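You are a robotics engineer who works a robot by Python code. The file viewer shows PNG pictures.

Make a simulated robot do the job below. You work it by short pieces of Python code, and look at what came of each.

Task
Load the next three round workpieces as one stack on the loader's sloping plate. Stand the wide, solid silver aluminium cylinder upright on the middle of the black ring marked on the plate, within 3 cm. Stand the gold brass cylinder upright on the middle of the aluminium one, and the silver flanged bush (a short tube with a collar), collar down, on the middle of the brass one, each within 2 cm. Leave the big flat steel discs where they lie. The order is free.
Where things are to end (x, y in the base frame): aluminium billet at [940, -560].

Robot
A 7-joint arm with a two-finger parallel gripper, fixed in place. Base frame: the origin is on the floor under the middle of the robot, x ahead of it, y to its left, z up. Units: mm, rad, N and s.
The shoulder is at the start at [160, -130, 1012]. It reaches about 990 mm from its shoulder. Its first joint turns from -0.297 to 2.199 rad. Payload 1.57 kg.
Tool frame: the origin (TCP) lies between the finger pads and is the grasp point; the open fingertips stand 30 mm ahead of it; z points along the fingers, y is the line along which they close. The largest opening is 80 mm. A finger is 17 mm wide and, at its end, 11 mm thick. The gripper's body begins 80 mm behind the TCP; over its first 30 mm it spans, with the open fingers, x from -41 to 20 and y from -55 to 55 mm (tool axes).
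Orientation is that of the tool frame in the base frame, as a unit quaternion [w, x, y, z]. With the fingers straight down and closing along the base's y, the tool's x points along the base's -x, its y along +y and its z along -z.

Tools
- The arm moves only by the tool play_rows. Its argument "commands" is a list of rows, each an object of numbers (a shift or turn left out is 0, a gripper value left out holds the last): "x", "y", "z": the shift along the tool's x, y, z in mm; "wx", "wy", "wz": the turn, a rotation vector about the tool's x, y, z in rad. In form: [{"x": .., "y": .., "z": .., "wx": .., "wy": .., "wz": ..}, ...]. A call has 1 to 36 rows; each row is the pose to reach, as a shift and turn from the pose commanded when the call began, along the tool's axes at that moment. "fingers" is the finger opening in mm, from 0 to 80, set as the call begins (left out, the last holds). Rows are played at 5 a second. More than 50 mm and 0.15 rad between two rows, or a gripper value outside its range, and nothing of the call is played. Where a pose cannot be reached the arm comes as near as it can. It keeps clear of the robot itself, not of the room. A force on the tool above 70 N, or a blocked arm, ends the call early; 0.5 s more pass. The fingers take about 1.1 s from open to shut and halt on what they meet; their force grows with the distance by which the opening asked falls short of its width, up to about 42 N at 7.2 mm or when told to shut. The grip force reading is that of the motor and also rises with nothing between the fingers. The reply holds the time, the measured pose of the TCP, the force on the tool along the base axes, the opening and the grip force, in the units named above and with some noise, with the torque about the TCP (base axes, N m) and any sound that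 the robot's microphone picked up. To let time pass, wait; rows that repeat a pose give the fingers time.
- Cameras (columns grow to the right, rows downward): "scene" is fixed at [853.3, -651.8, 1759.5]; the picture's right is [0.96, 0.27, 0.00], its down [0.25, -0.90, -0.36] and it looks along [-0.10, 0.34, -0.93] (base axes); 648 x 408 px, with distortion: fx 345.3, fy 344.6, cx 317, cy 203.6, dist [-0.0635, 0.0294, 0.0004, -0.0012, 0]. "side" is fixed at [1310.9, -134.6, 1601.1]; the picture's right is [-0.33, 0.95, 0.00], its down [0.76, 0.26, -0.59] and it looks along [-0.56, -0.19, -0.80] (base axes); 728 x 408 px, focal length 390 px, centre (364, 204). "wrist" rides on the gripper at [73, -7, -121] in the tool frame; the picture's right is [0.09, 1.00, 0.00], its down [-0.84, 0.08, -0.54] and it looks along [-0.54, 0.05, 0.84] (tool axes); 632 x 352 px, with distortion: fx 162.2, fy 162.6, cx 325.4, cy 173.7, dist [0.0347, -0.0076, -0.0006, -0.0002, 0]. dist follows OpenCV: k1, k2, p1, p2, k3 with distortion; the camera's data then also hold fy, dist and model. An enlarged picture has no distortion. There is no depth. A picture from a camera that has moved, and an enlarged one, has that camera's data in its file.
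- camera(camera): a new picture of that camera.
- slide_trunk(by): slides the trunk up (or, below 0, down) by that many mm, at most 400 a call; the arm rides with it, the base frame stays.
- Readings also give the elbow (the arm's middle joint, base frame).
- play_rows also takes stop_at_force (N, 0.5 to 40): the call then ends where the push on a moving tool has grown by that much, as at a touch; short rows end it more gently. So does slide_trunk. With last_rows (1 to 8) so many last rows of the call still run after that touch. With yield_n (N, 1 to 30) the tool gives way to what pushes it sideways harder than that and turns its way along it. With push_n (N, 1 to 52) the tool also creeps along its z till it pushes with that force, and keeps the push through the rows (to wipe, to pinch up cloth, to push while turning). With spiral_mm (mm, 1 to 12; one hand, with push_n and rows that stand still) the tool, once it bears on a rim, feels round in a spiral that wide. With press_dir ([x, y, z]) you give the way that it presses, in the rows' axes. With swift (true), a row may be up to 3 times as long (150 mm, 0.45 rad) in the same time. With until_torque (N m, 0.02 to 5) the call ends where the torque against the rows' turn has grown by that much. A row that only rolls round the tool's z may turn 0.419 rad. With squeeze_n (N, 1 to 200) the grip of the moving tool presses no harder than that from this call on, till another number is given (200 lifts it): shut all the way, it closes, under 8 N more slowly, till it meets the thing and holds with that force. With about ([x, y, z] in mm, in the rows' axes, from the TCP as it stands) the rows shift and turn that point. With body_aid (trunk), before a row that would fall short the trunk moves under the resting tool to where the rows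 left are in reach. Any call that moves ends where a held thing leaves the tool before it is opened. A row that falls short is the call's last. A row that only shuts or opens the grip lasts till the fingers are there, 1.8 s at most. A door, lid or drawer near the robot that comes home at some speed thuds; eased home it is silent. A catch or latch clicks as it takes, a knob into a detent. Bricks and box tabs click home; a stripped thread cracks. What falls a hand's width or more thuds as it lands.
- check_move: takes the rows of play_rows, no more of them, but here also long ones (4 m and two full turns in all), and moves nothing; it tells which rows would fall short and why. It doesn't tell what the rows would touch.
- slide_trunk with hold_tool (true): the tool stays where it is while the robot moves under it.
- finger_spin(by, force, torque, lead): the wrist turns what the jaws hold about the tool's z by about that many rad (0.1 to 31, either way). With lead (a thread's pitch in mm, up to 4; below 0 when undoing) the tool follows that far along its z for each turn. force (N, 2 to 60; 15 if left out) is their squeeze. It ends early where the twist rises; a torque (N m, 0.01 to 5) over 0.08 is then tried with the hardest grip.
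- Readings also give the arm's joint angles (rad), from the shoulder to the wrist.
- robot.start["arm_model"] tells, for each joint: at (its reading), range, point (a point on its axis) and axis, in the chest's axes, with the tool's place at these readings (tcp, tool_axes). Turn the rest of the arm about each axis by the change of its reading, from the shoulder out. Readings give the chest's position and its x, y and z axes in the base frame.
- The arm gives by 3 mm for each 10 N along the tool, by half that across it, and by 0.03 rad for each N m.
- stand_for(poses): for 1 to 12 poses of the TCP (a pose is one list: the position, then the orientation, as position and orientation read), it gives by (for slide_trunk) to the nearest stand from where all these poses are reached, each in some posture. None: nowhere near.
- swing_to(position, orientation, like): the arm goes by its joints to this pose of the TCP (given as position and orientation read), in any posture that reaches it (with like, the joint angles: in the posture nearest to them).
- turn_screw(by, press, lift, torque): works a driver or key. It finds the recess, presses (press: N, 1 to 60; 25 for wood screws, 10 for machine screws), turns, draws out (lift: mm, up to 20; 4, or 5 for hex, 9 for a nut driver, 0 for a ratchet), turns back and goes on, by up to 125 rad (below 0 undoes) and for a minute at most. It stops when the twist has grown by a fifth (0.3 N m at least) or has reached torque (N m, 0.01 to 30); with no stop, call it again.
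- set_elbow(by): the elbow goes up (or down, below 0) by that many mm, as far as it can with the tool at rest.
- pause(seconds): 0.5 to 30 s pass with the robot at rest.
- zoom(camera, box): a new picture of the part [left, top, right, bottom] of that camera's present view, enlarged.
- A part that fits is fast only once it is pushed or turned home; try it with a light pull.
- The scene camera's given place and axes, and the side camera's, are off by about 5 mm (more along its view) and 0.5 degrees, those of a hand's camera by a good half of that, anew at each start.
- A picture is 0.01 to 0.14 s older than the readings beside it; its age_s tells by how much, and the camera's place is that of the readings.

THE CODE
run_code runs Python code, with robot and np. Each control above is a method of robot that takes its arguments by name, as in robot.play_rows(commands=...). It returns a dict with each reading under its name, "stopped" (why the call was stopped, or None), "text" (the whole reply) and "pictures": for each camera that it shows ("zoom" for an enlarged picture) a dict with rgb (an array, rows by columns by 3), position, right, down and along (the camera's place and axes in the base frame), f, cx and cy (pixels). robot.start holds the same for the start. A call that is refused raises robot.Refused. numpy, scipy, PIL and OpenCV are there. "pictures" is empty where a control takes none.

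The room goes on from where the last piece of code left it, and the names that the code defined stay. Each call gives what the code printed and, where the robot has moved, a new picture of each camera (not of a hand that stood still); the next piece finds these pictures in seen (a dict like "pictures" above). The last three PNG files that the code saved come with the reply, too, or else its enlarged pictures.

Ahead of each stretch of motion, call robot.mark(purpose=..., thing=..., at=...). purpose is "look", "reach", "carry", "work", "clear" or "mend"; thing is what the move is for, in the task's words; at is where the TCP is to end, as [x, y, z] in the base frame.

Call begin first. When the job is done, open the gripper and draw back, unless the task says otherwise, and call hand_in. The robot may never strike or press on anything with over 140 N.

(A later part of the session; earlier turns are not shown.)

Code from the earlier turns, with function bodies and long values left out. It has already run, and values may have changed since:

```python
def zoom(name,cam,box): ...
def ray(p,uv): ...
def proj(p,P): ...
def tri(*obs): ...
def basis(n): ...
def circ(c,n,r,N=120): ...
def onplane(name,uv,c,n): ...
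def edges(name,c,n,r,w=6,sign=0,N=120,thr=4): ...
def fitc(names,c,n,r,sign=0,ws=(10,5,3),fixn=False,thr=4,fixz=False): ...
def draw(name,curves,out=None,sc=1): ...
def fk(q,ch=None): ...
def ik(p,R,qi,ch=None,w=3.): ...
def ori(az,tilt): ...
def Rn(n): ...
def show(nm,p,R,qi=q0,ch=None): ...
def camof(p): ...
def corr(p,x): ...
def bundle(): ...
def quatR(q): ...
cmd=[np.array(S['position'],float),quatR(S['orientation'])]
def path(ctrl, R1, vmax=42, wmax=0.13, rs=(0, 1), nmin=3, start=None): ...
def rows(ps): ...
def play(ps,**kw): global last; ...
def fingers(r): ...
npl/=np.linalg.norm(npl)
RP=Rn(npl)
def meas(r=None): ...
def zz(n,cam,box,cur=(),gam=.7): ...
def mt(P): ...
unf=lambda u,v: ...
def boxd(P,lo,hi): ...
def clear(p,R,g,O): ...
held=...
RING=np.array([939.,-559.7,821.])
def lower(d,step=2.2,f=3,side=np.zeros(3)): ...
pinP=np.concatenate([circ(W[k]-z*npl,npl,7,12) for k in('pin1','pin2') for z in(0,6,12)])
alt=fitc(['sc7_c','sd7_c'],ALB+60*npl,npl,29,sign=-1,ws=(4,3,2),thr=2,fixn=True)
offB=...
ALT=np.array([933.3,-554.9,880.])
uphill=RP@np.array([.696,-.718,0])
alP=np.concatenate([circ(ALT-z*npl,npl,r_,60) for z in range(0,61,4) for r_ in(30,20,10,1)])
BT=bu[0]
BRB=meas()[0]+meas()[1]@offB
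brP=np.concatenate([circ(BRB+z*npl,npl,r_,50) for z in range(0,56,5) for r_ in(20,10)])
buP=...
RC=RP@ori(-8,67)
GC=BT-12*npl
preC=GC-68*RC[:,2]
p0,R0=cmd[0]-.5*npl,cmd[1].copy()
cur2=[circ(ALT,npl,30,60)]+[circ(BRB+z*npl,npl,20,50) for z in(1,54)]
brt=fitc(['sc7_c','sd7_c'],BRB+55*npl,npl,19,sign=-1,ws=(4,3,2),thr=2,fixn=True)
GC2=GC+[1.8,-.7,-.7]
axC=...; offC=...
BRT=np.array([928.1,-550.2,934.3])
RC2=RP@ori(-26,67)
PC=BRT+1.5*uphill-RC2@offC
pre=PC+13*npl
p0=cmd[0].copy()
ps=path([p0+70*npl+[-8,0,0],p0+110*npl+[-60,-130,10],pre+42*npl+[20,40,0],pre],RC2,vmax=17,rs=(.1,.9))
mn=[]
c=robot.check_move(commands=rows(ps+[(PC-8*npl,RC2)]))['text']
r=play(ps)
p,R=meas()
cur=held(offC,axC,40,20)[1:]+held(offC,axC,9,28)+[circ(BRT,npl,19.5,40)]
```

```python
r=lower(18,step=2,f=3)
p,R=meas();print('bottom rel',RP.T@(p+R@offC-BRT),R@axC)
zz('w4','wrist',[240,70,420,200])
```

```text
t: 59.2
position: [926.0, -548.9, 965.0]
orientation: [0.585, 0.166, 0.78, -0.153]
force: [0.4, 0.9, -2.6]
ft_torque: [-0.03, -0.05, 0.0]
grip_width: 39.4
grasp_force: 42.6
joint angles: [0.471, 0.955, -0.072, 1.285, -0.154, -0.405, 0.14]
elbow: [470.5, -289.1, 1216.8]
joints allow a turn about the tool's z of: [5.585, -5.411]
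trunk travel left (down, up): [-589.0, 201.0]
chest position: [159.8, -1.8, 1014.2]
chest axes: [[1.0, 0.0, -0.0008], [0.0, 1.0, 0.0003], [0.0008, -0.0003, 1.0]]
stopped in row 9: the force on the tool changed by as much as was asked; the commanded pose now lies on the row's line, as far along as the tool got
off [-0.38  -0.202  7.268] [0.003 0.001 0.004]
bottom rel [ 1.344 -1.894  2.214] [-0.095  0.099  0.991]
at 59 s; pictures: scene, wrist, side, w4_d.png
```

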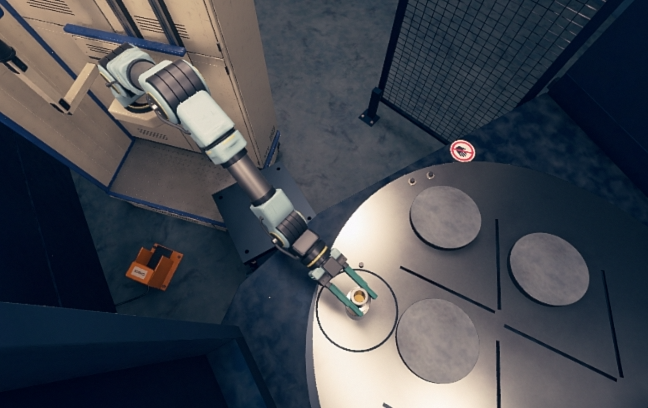

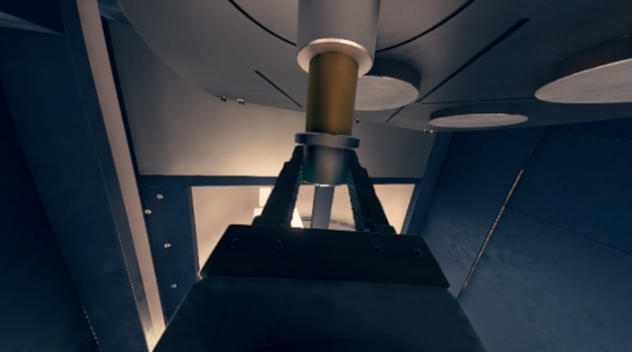

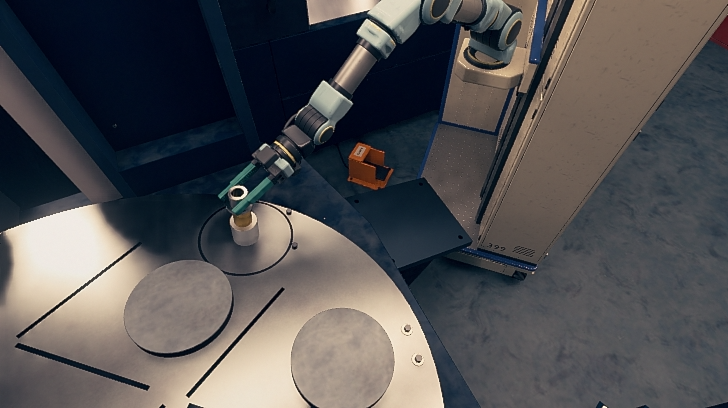

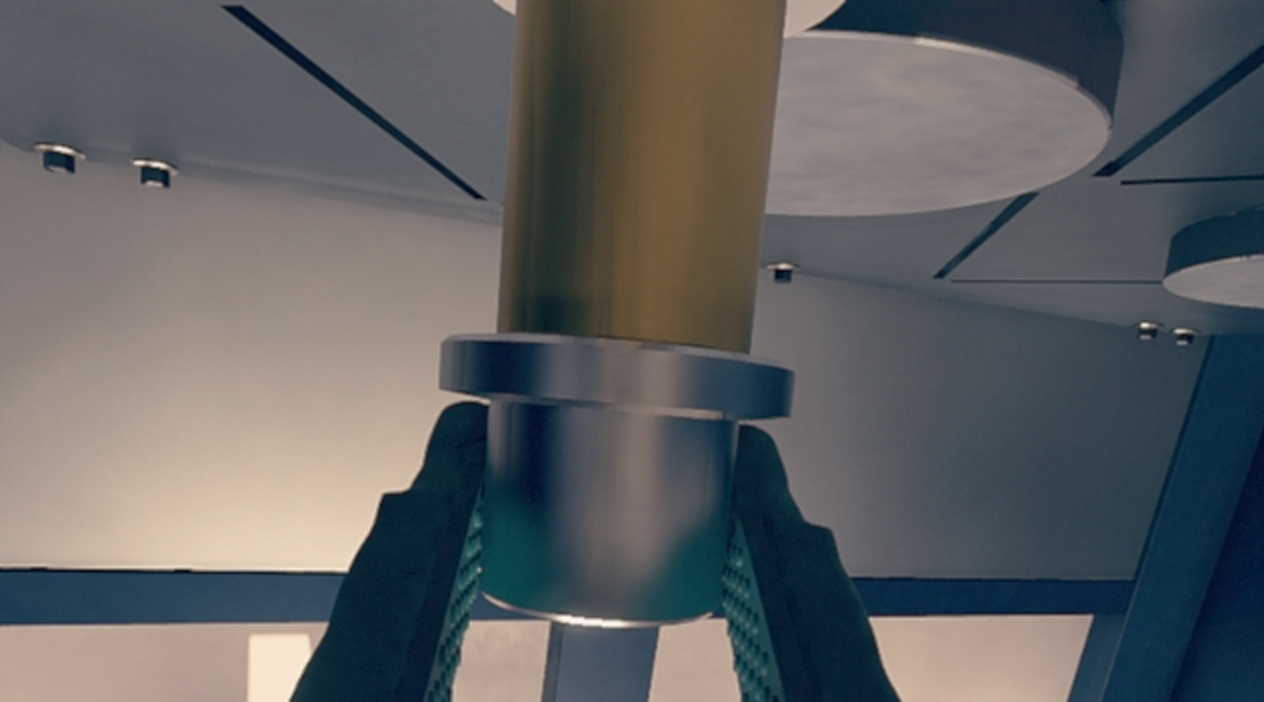

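```python
BUB=meas()[0]+meas()[1]@offC-1.5*npl
buP=np.concatenate([circ(BUB+z*npl,npl,20,50) for z in range(8,42,4)]+[circ(BUB+z*npl,npl,28,60) for z in(0,8)])
p0,R0=cmd[0]-.6*npl,cmd[1].copy();end=p0-140*R0[:,2]+[0,0,45]
ps=path([p0-85*R0[:,2],end],R0,vmax=28,start=[p0,R0])
mn=np.min([clear(p,R,78,np.r_[buP,brP]) for p,R in ps],0);print(mn)
c=robot.check_move(commands=rows(ps))['text'];print(c)
assert 'every row is in reach' in c and mn.min()>8
robot.mark(purpose='clear',thing='flanged bush',at=end.round(1).tolist())
r=play([(p0,R0)],fingers=78)
if r['grip_width']>72: r=play(ps)
zz('w4','wrist',[250,0,410,140]);zz('sd7','side',[185,170,315,285]);zz('sc7','scene',[305,262,410,358])
bt_=fitc(['sc7_c','sd7_c'],BUB+40*npl,npl,19.3,ws=(4,3,2),thr=2,fixn=True)
print('bush top rel ring',RP.T@(bt_[0]-RING),'brass',RP.T@(brt[0]-RING),'al',RP.T@(alt[0]-RING))
cur=[circ(alt[0]-npl,npl,29.7,40),circ(alt[0]-58*npl,npl,29.7,40),circ(brt[0]-53*npl,npl,19.8,30),circ(bt_[0],npl,19.5,30)]
zz('sd7','side',[185,170,315,285],cur)
```

```text
[14.5 18.4 62.4 94.6]
every row is in reach
t: 60.2
position: [926.2, -549.0, 964.6]
orientation: [0.585, 0.167, 0.779, -0.153]
force: [0.3, -0.1, 0.4]
ft_torque: [0.01, 0.0, -0.01]
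grip_width: 78.2
grasp_force: 0.0
joint angles: [0.471, 0.956, -0.072, 1.285, -0.154, -0.403, 0.14]
elbow: [470.5, -289.1, 1216.8]
joints allow a turn about the tool's z of: [5.585, -5.411]
trunk travel left (down, up): [-589.0, 201.0]
chest position: [159.7, -1.8, 1014.3]
chest axes: [[1.0, 0.0, -0.0007], [0.0, 1.0, 0.0002], [0.0007, -0.0002, 1.0]]
off [ 0.142 -0.041  0.194] [ 0.001 -0.001 -0.002]
t: 63.2
position: [806.0, -487.6, 1044.5]
orientation: [0.585, 0.166, 0.779, -0.153]
force: [-0.4, 0.5, 0.4]
ft_torque: [-0.01, -0.02, 0.0]
grip_width: 78.2
grasp_force: 0.1
joint angles: [0.456, 0.555, -0.089, 1.82, -0.148, -0.539, 0.11]
elbow: [377.4, -243.3, 1334.9]
joints allow a turn about the tool's z of: [5.411, -4.189]
trunk travel left (down, up): [-589.0, 201.0]
chest position: [159.5, -1.6, 1014.3]
chest axes: [[1.0, 0.0, -0.0005], [0.0, 1.0, 0.0001], [0.0005, -0.0001, 1.0]]
off [ 0.403  0.85  -2.691] [-0.    -0.001 -0.   ]
['sc7_c', 'sd7_c'] c [ 923.975 -547.269  973.633] n [-0.096  0.099  0.99 ] tilt 7.93 r 19.12 med 0.11 {'sc7_c': 104, 'sd7_c': 109}
bush top rel ring [ -0.236  -2.82  153.847] brass [ -0.174  -1.552 113.854] al [-0.354 -1.009 59.058]
at 63 s; pictures: scene, wrist, side, w4_d.png, sc7_d.png, sd7_d.png
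```

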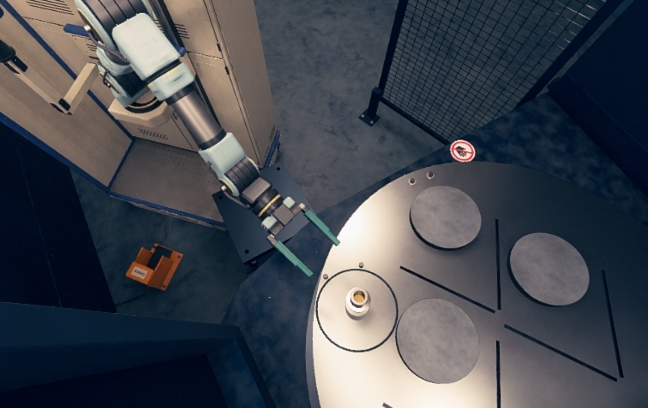

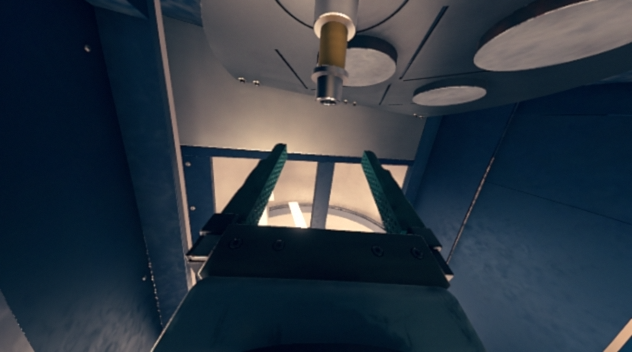

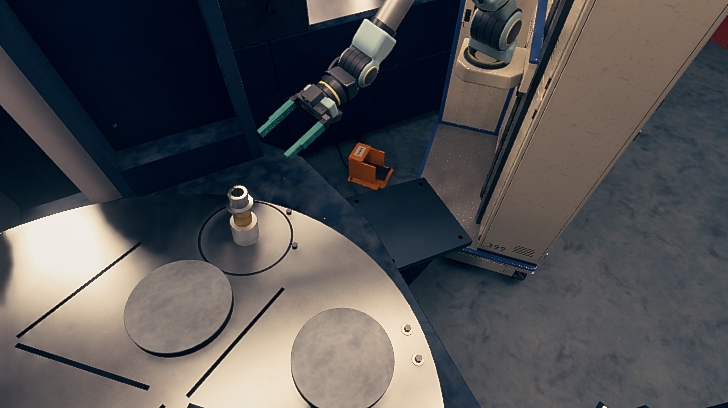

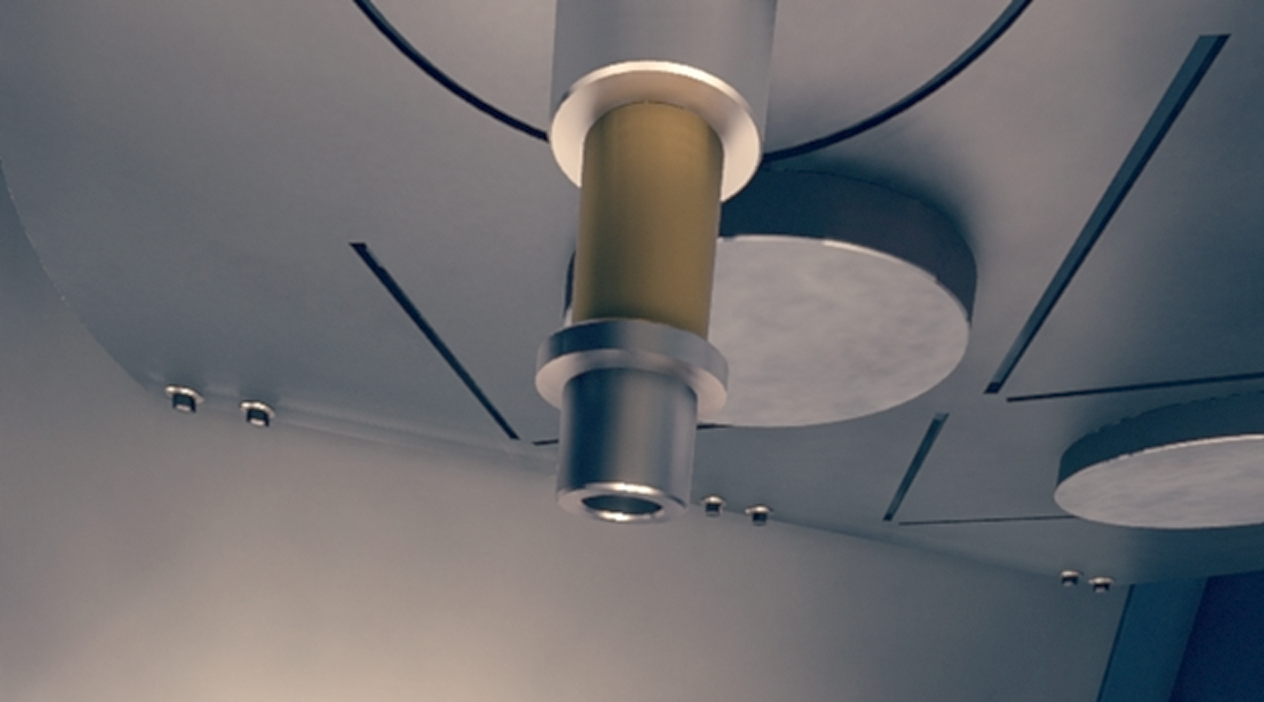

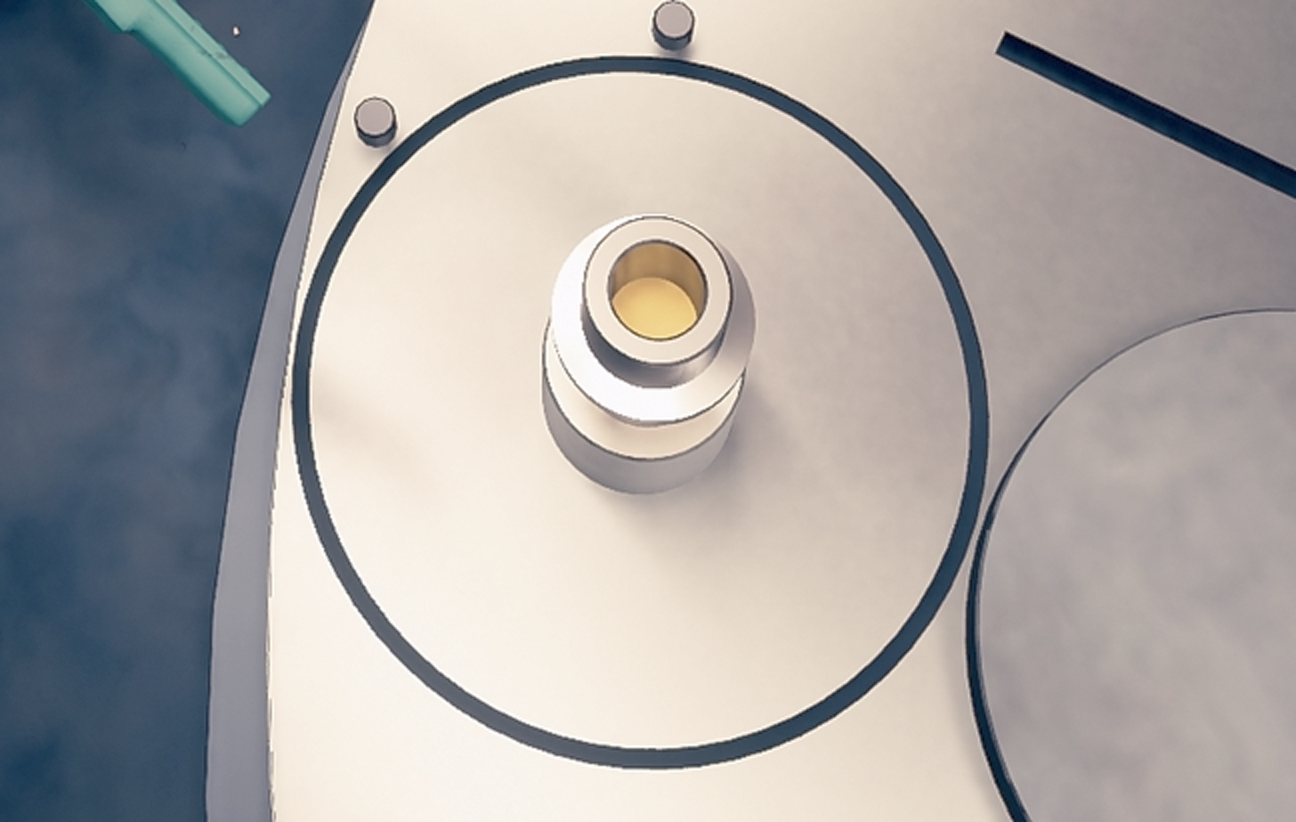

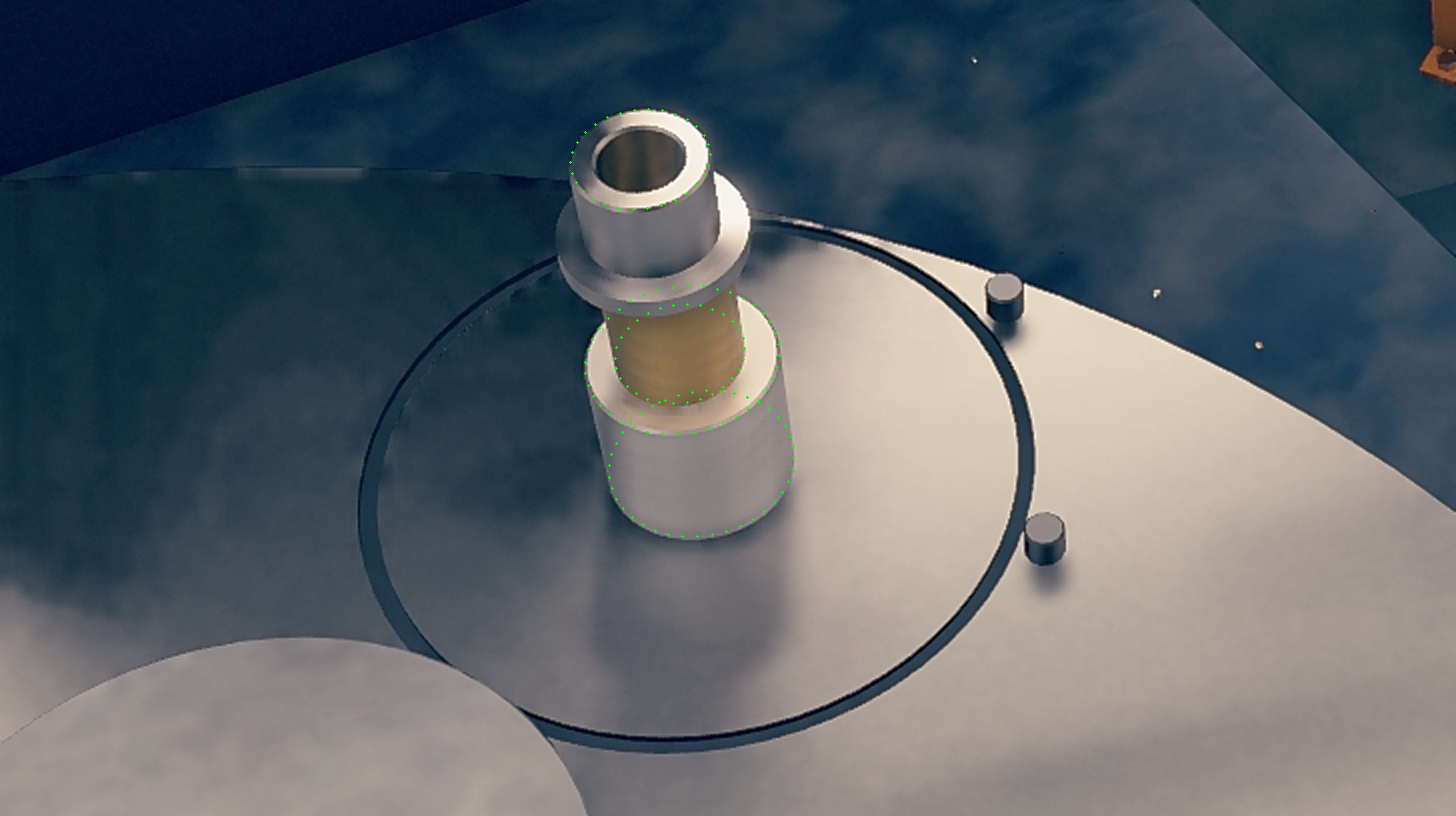

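Request:
hand_in()

```text
Handed in.
```

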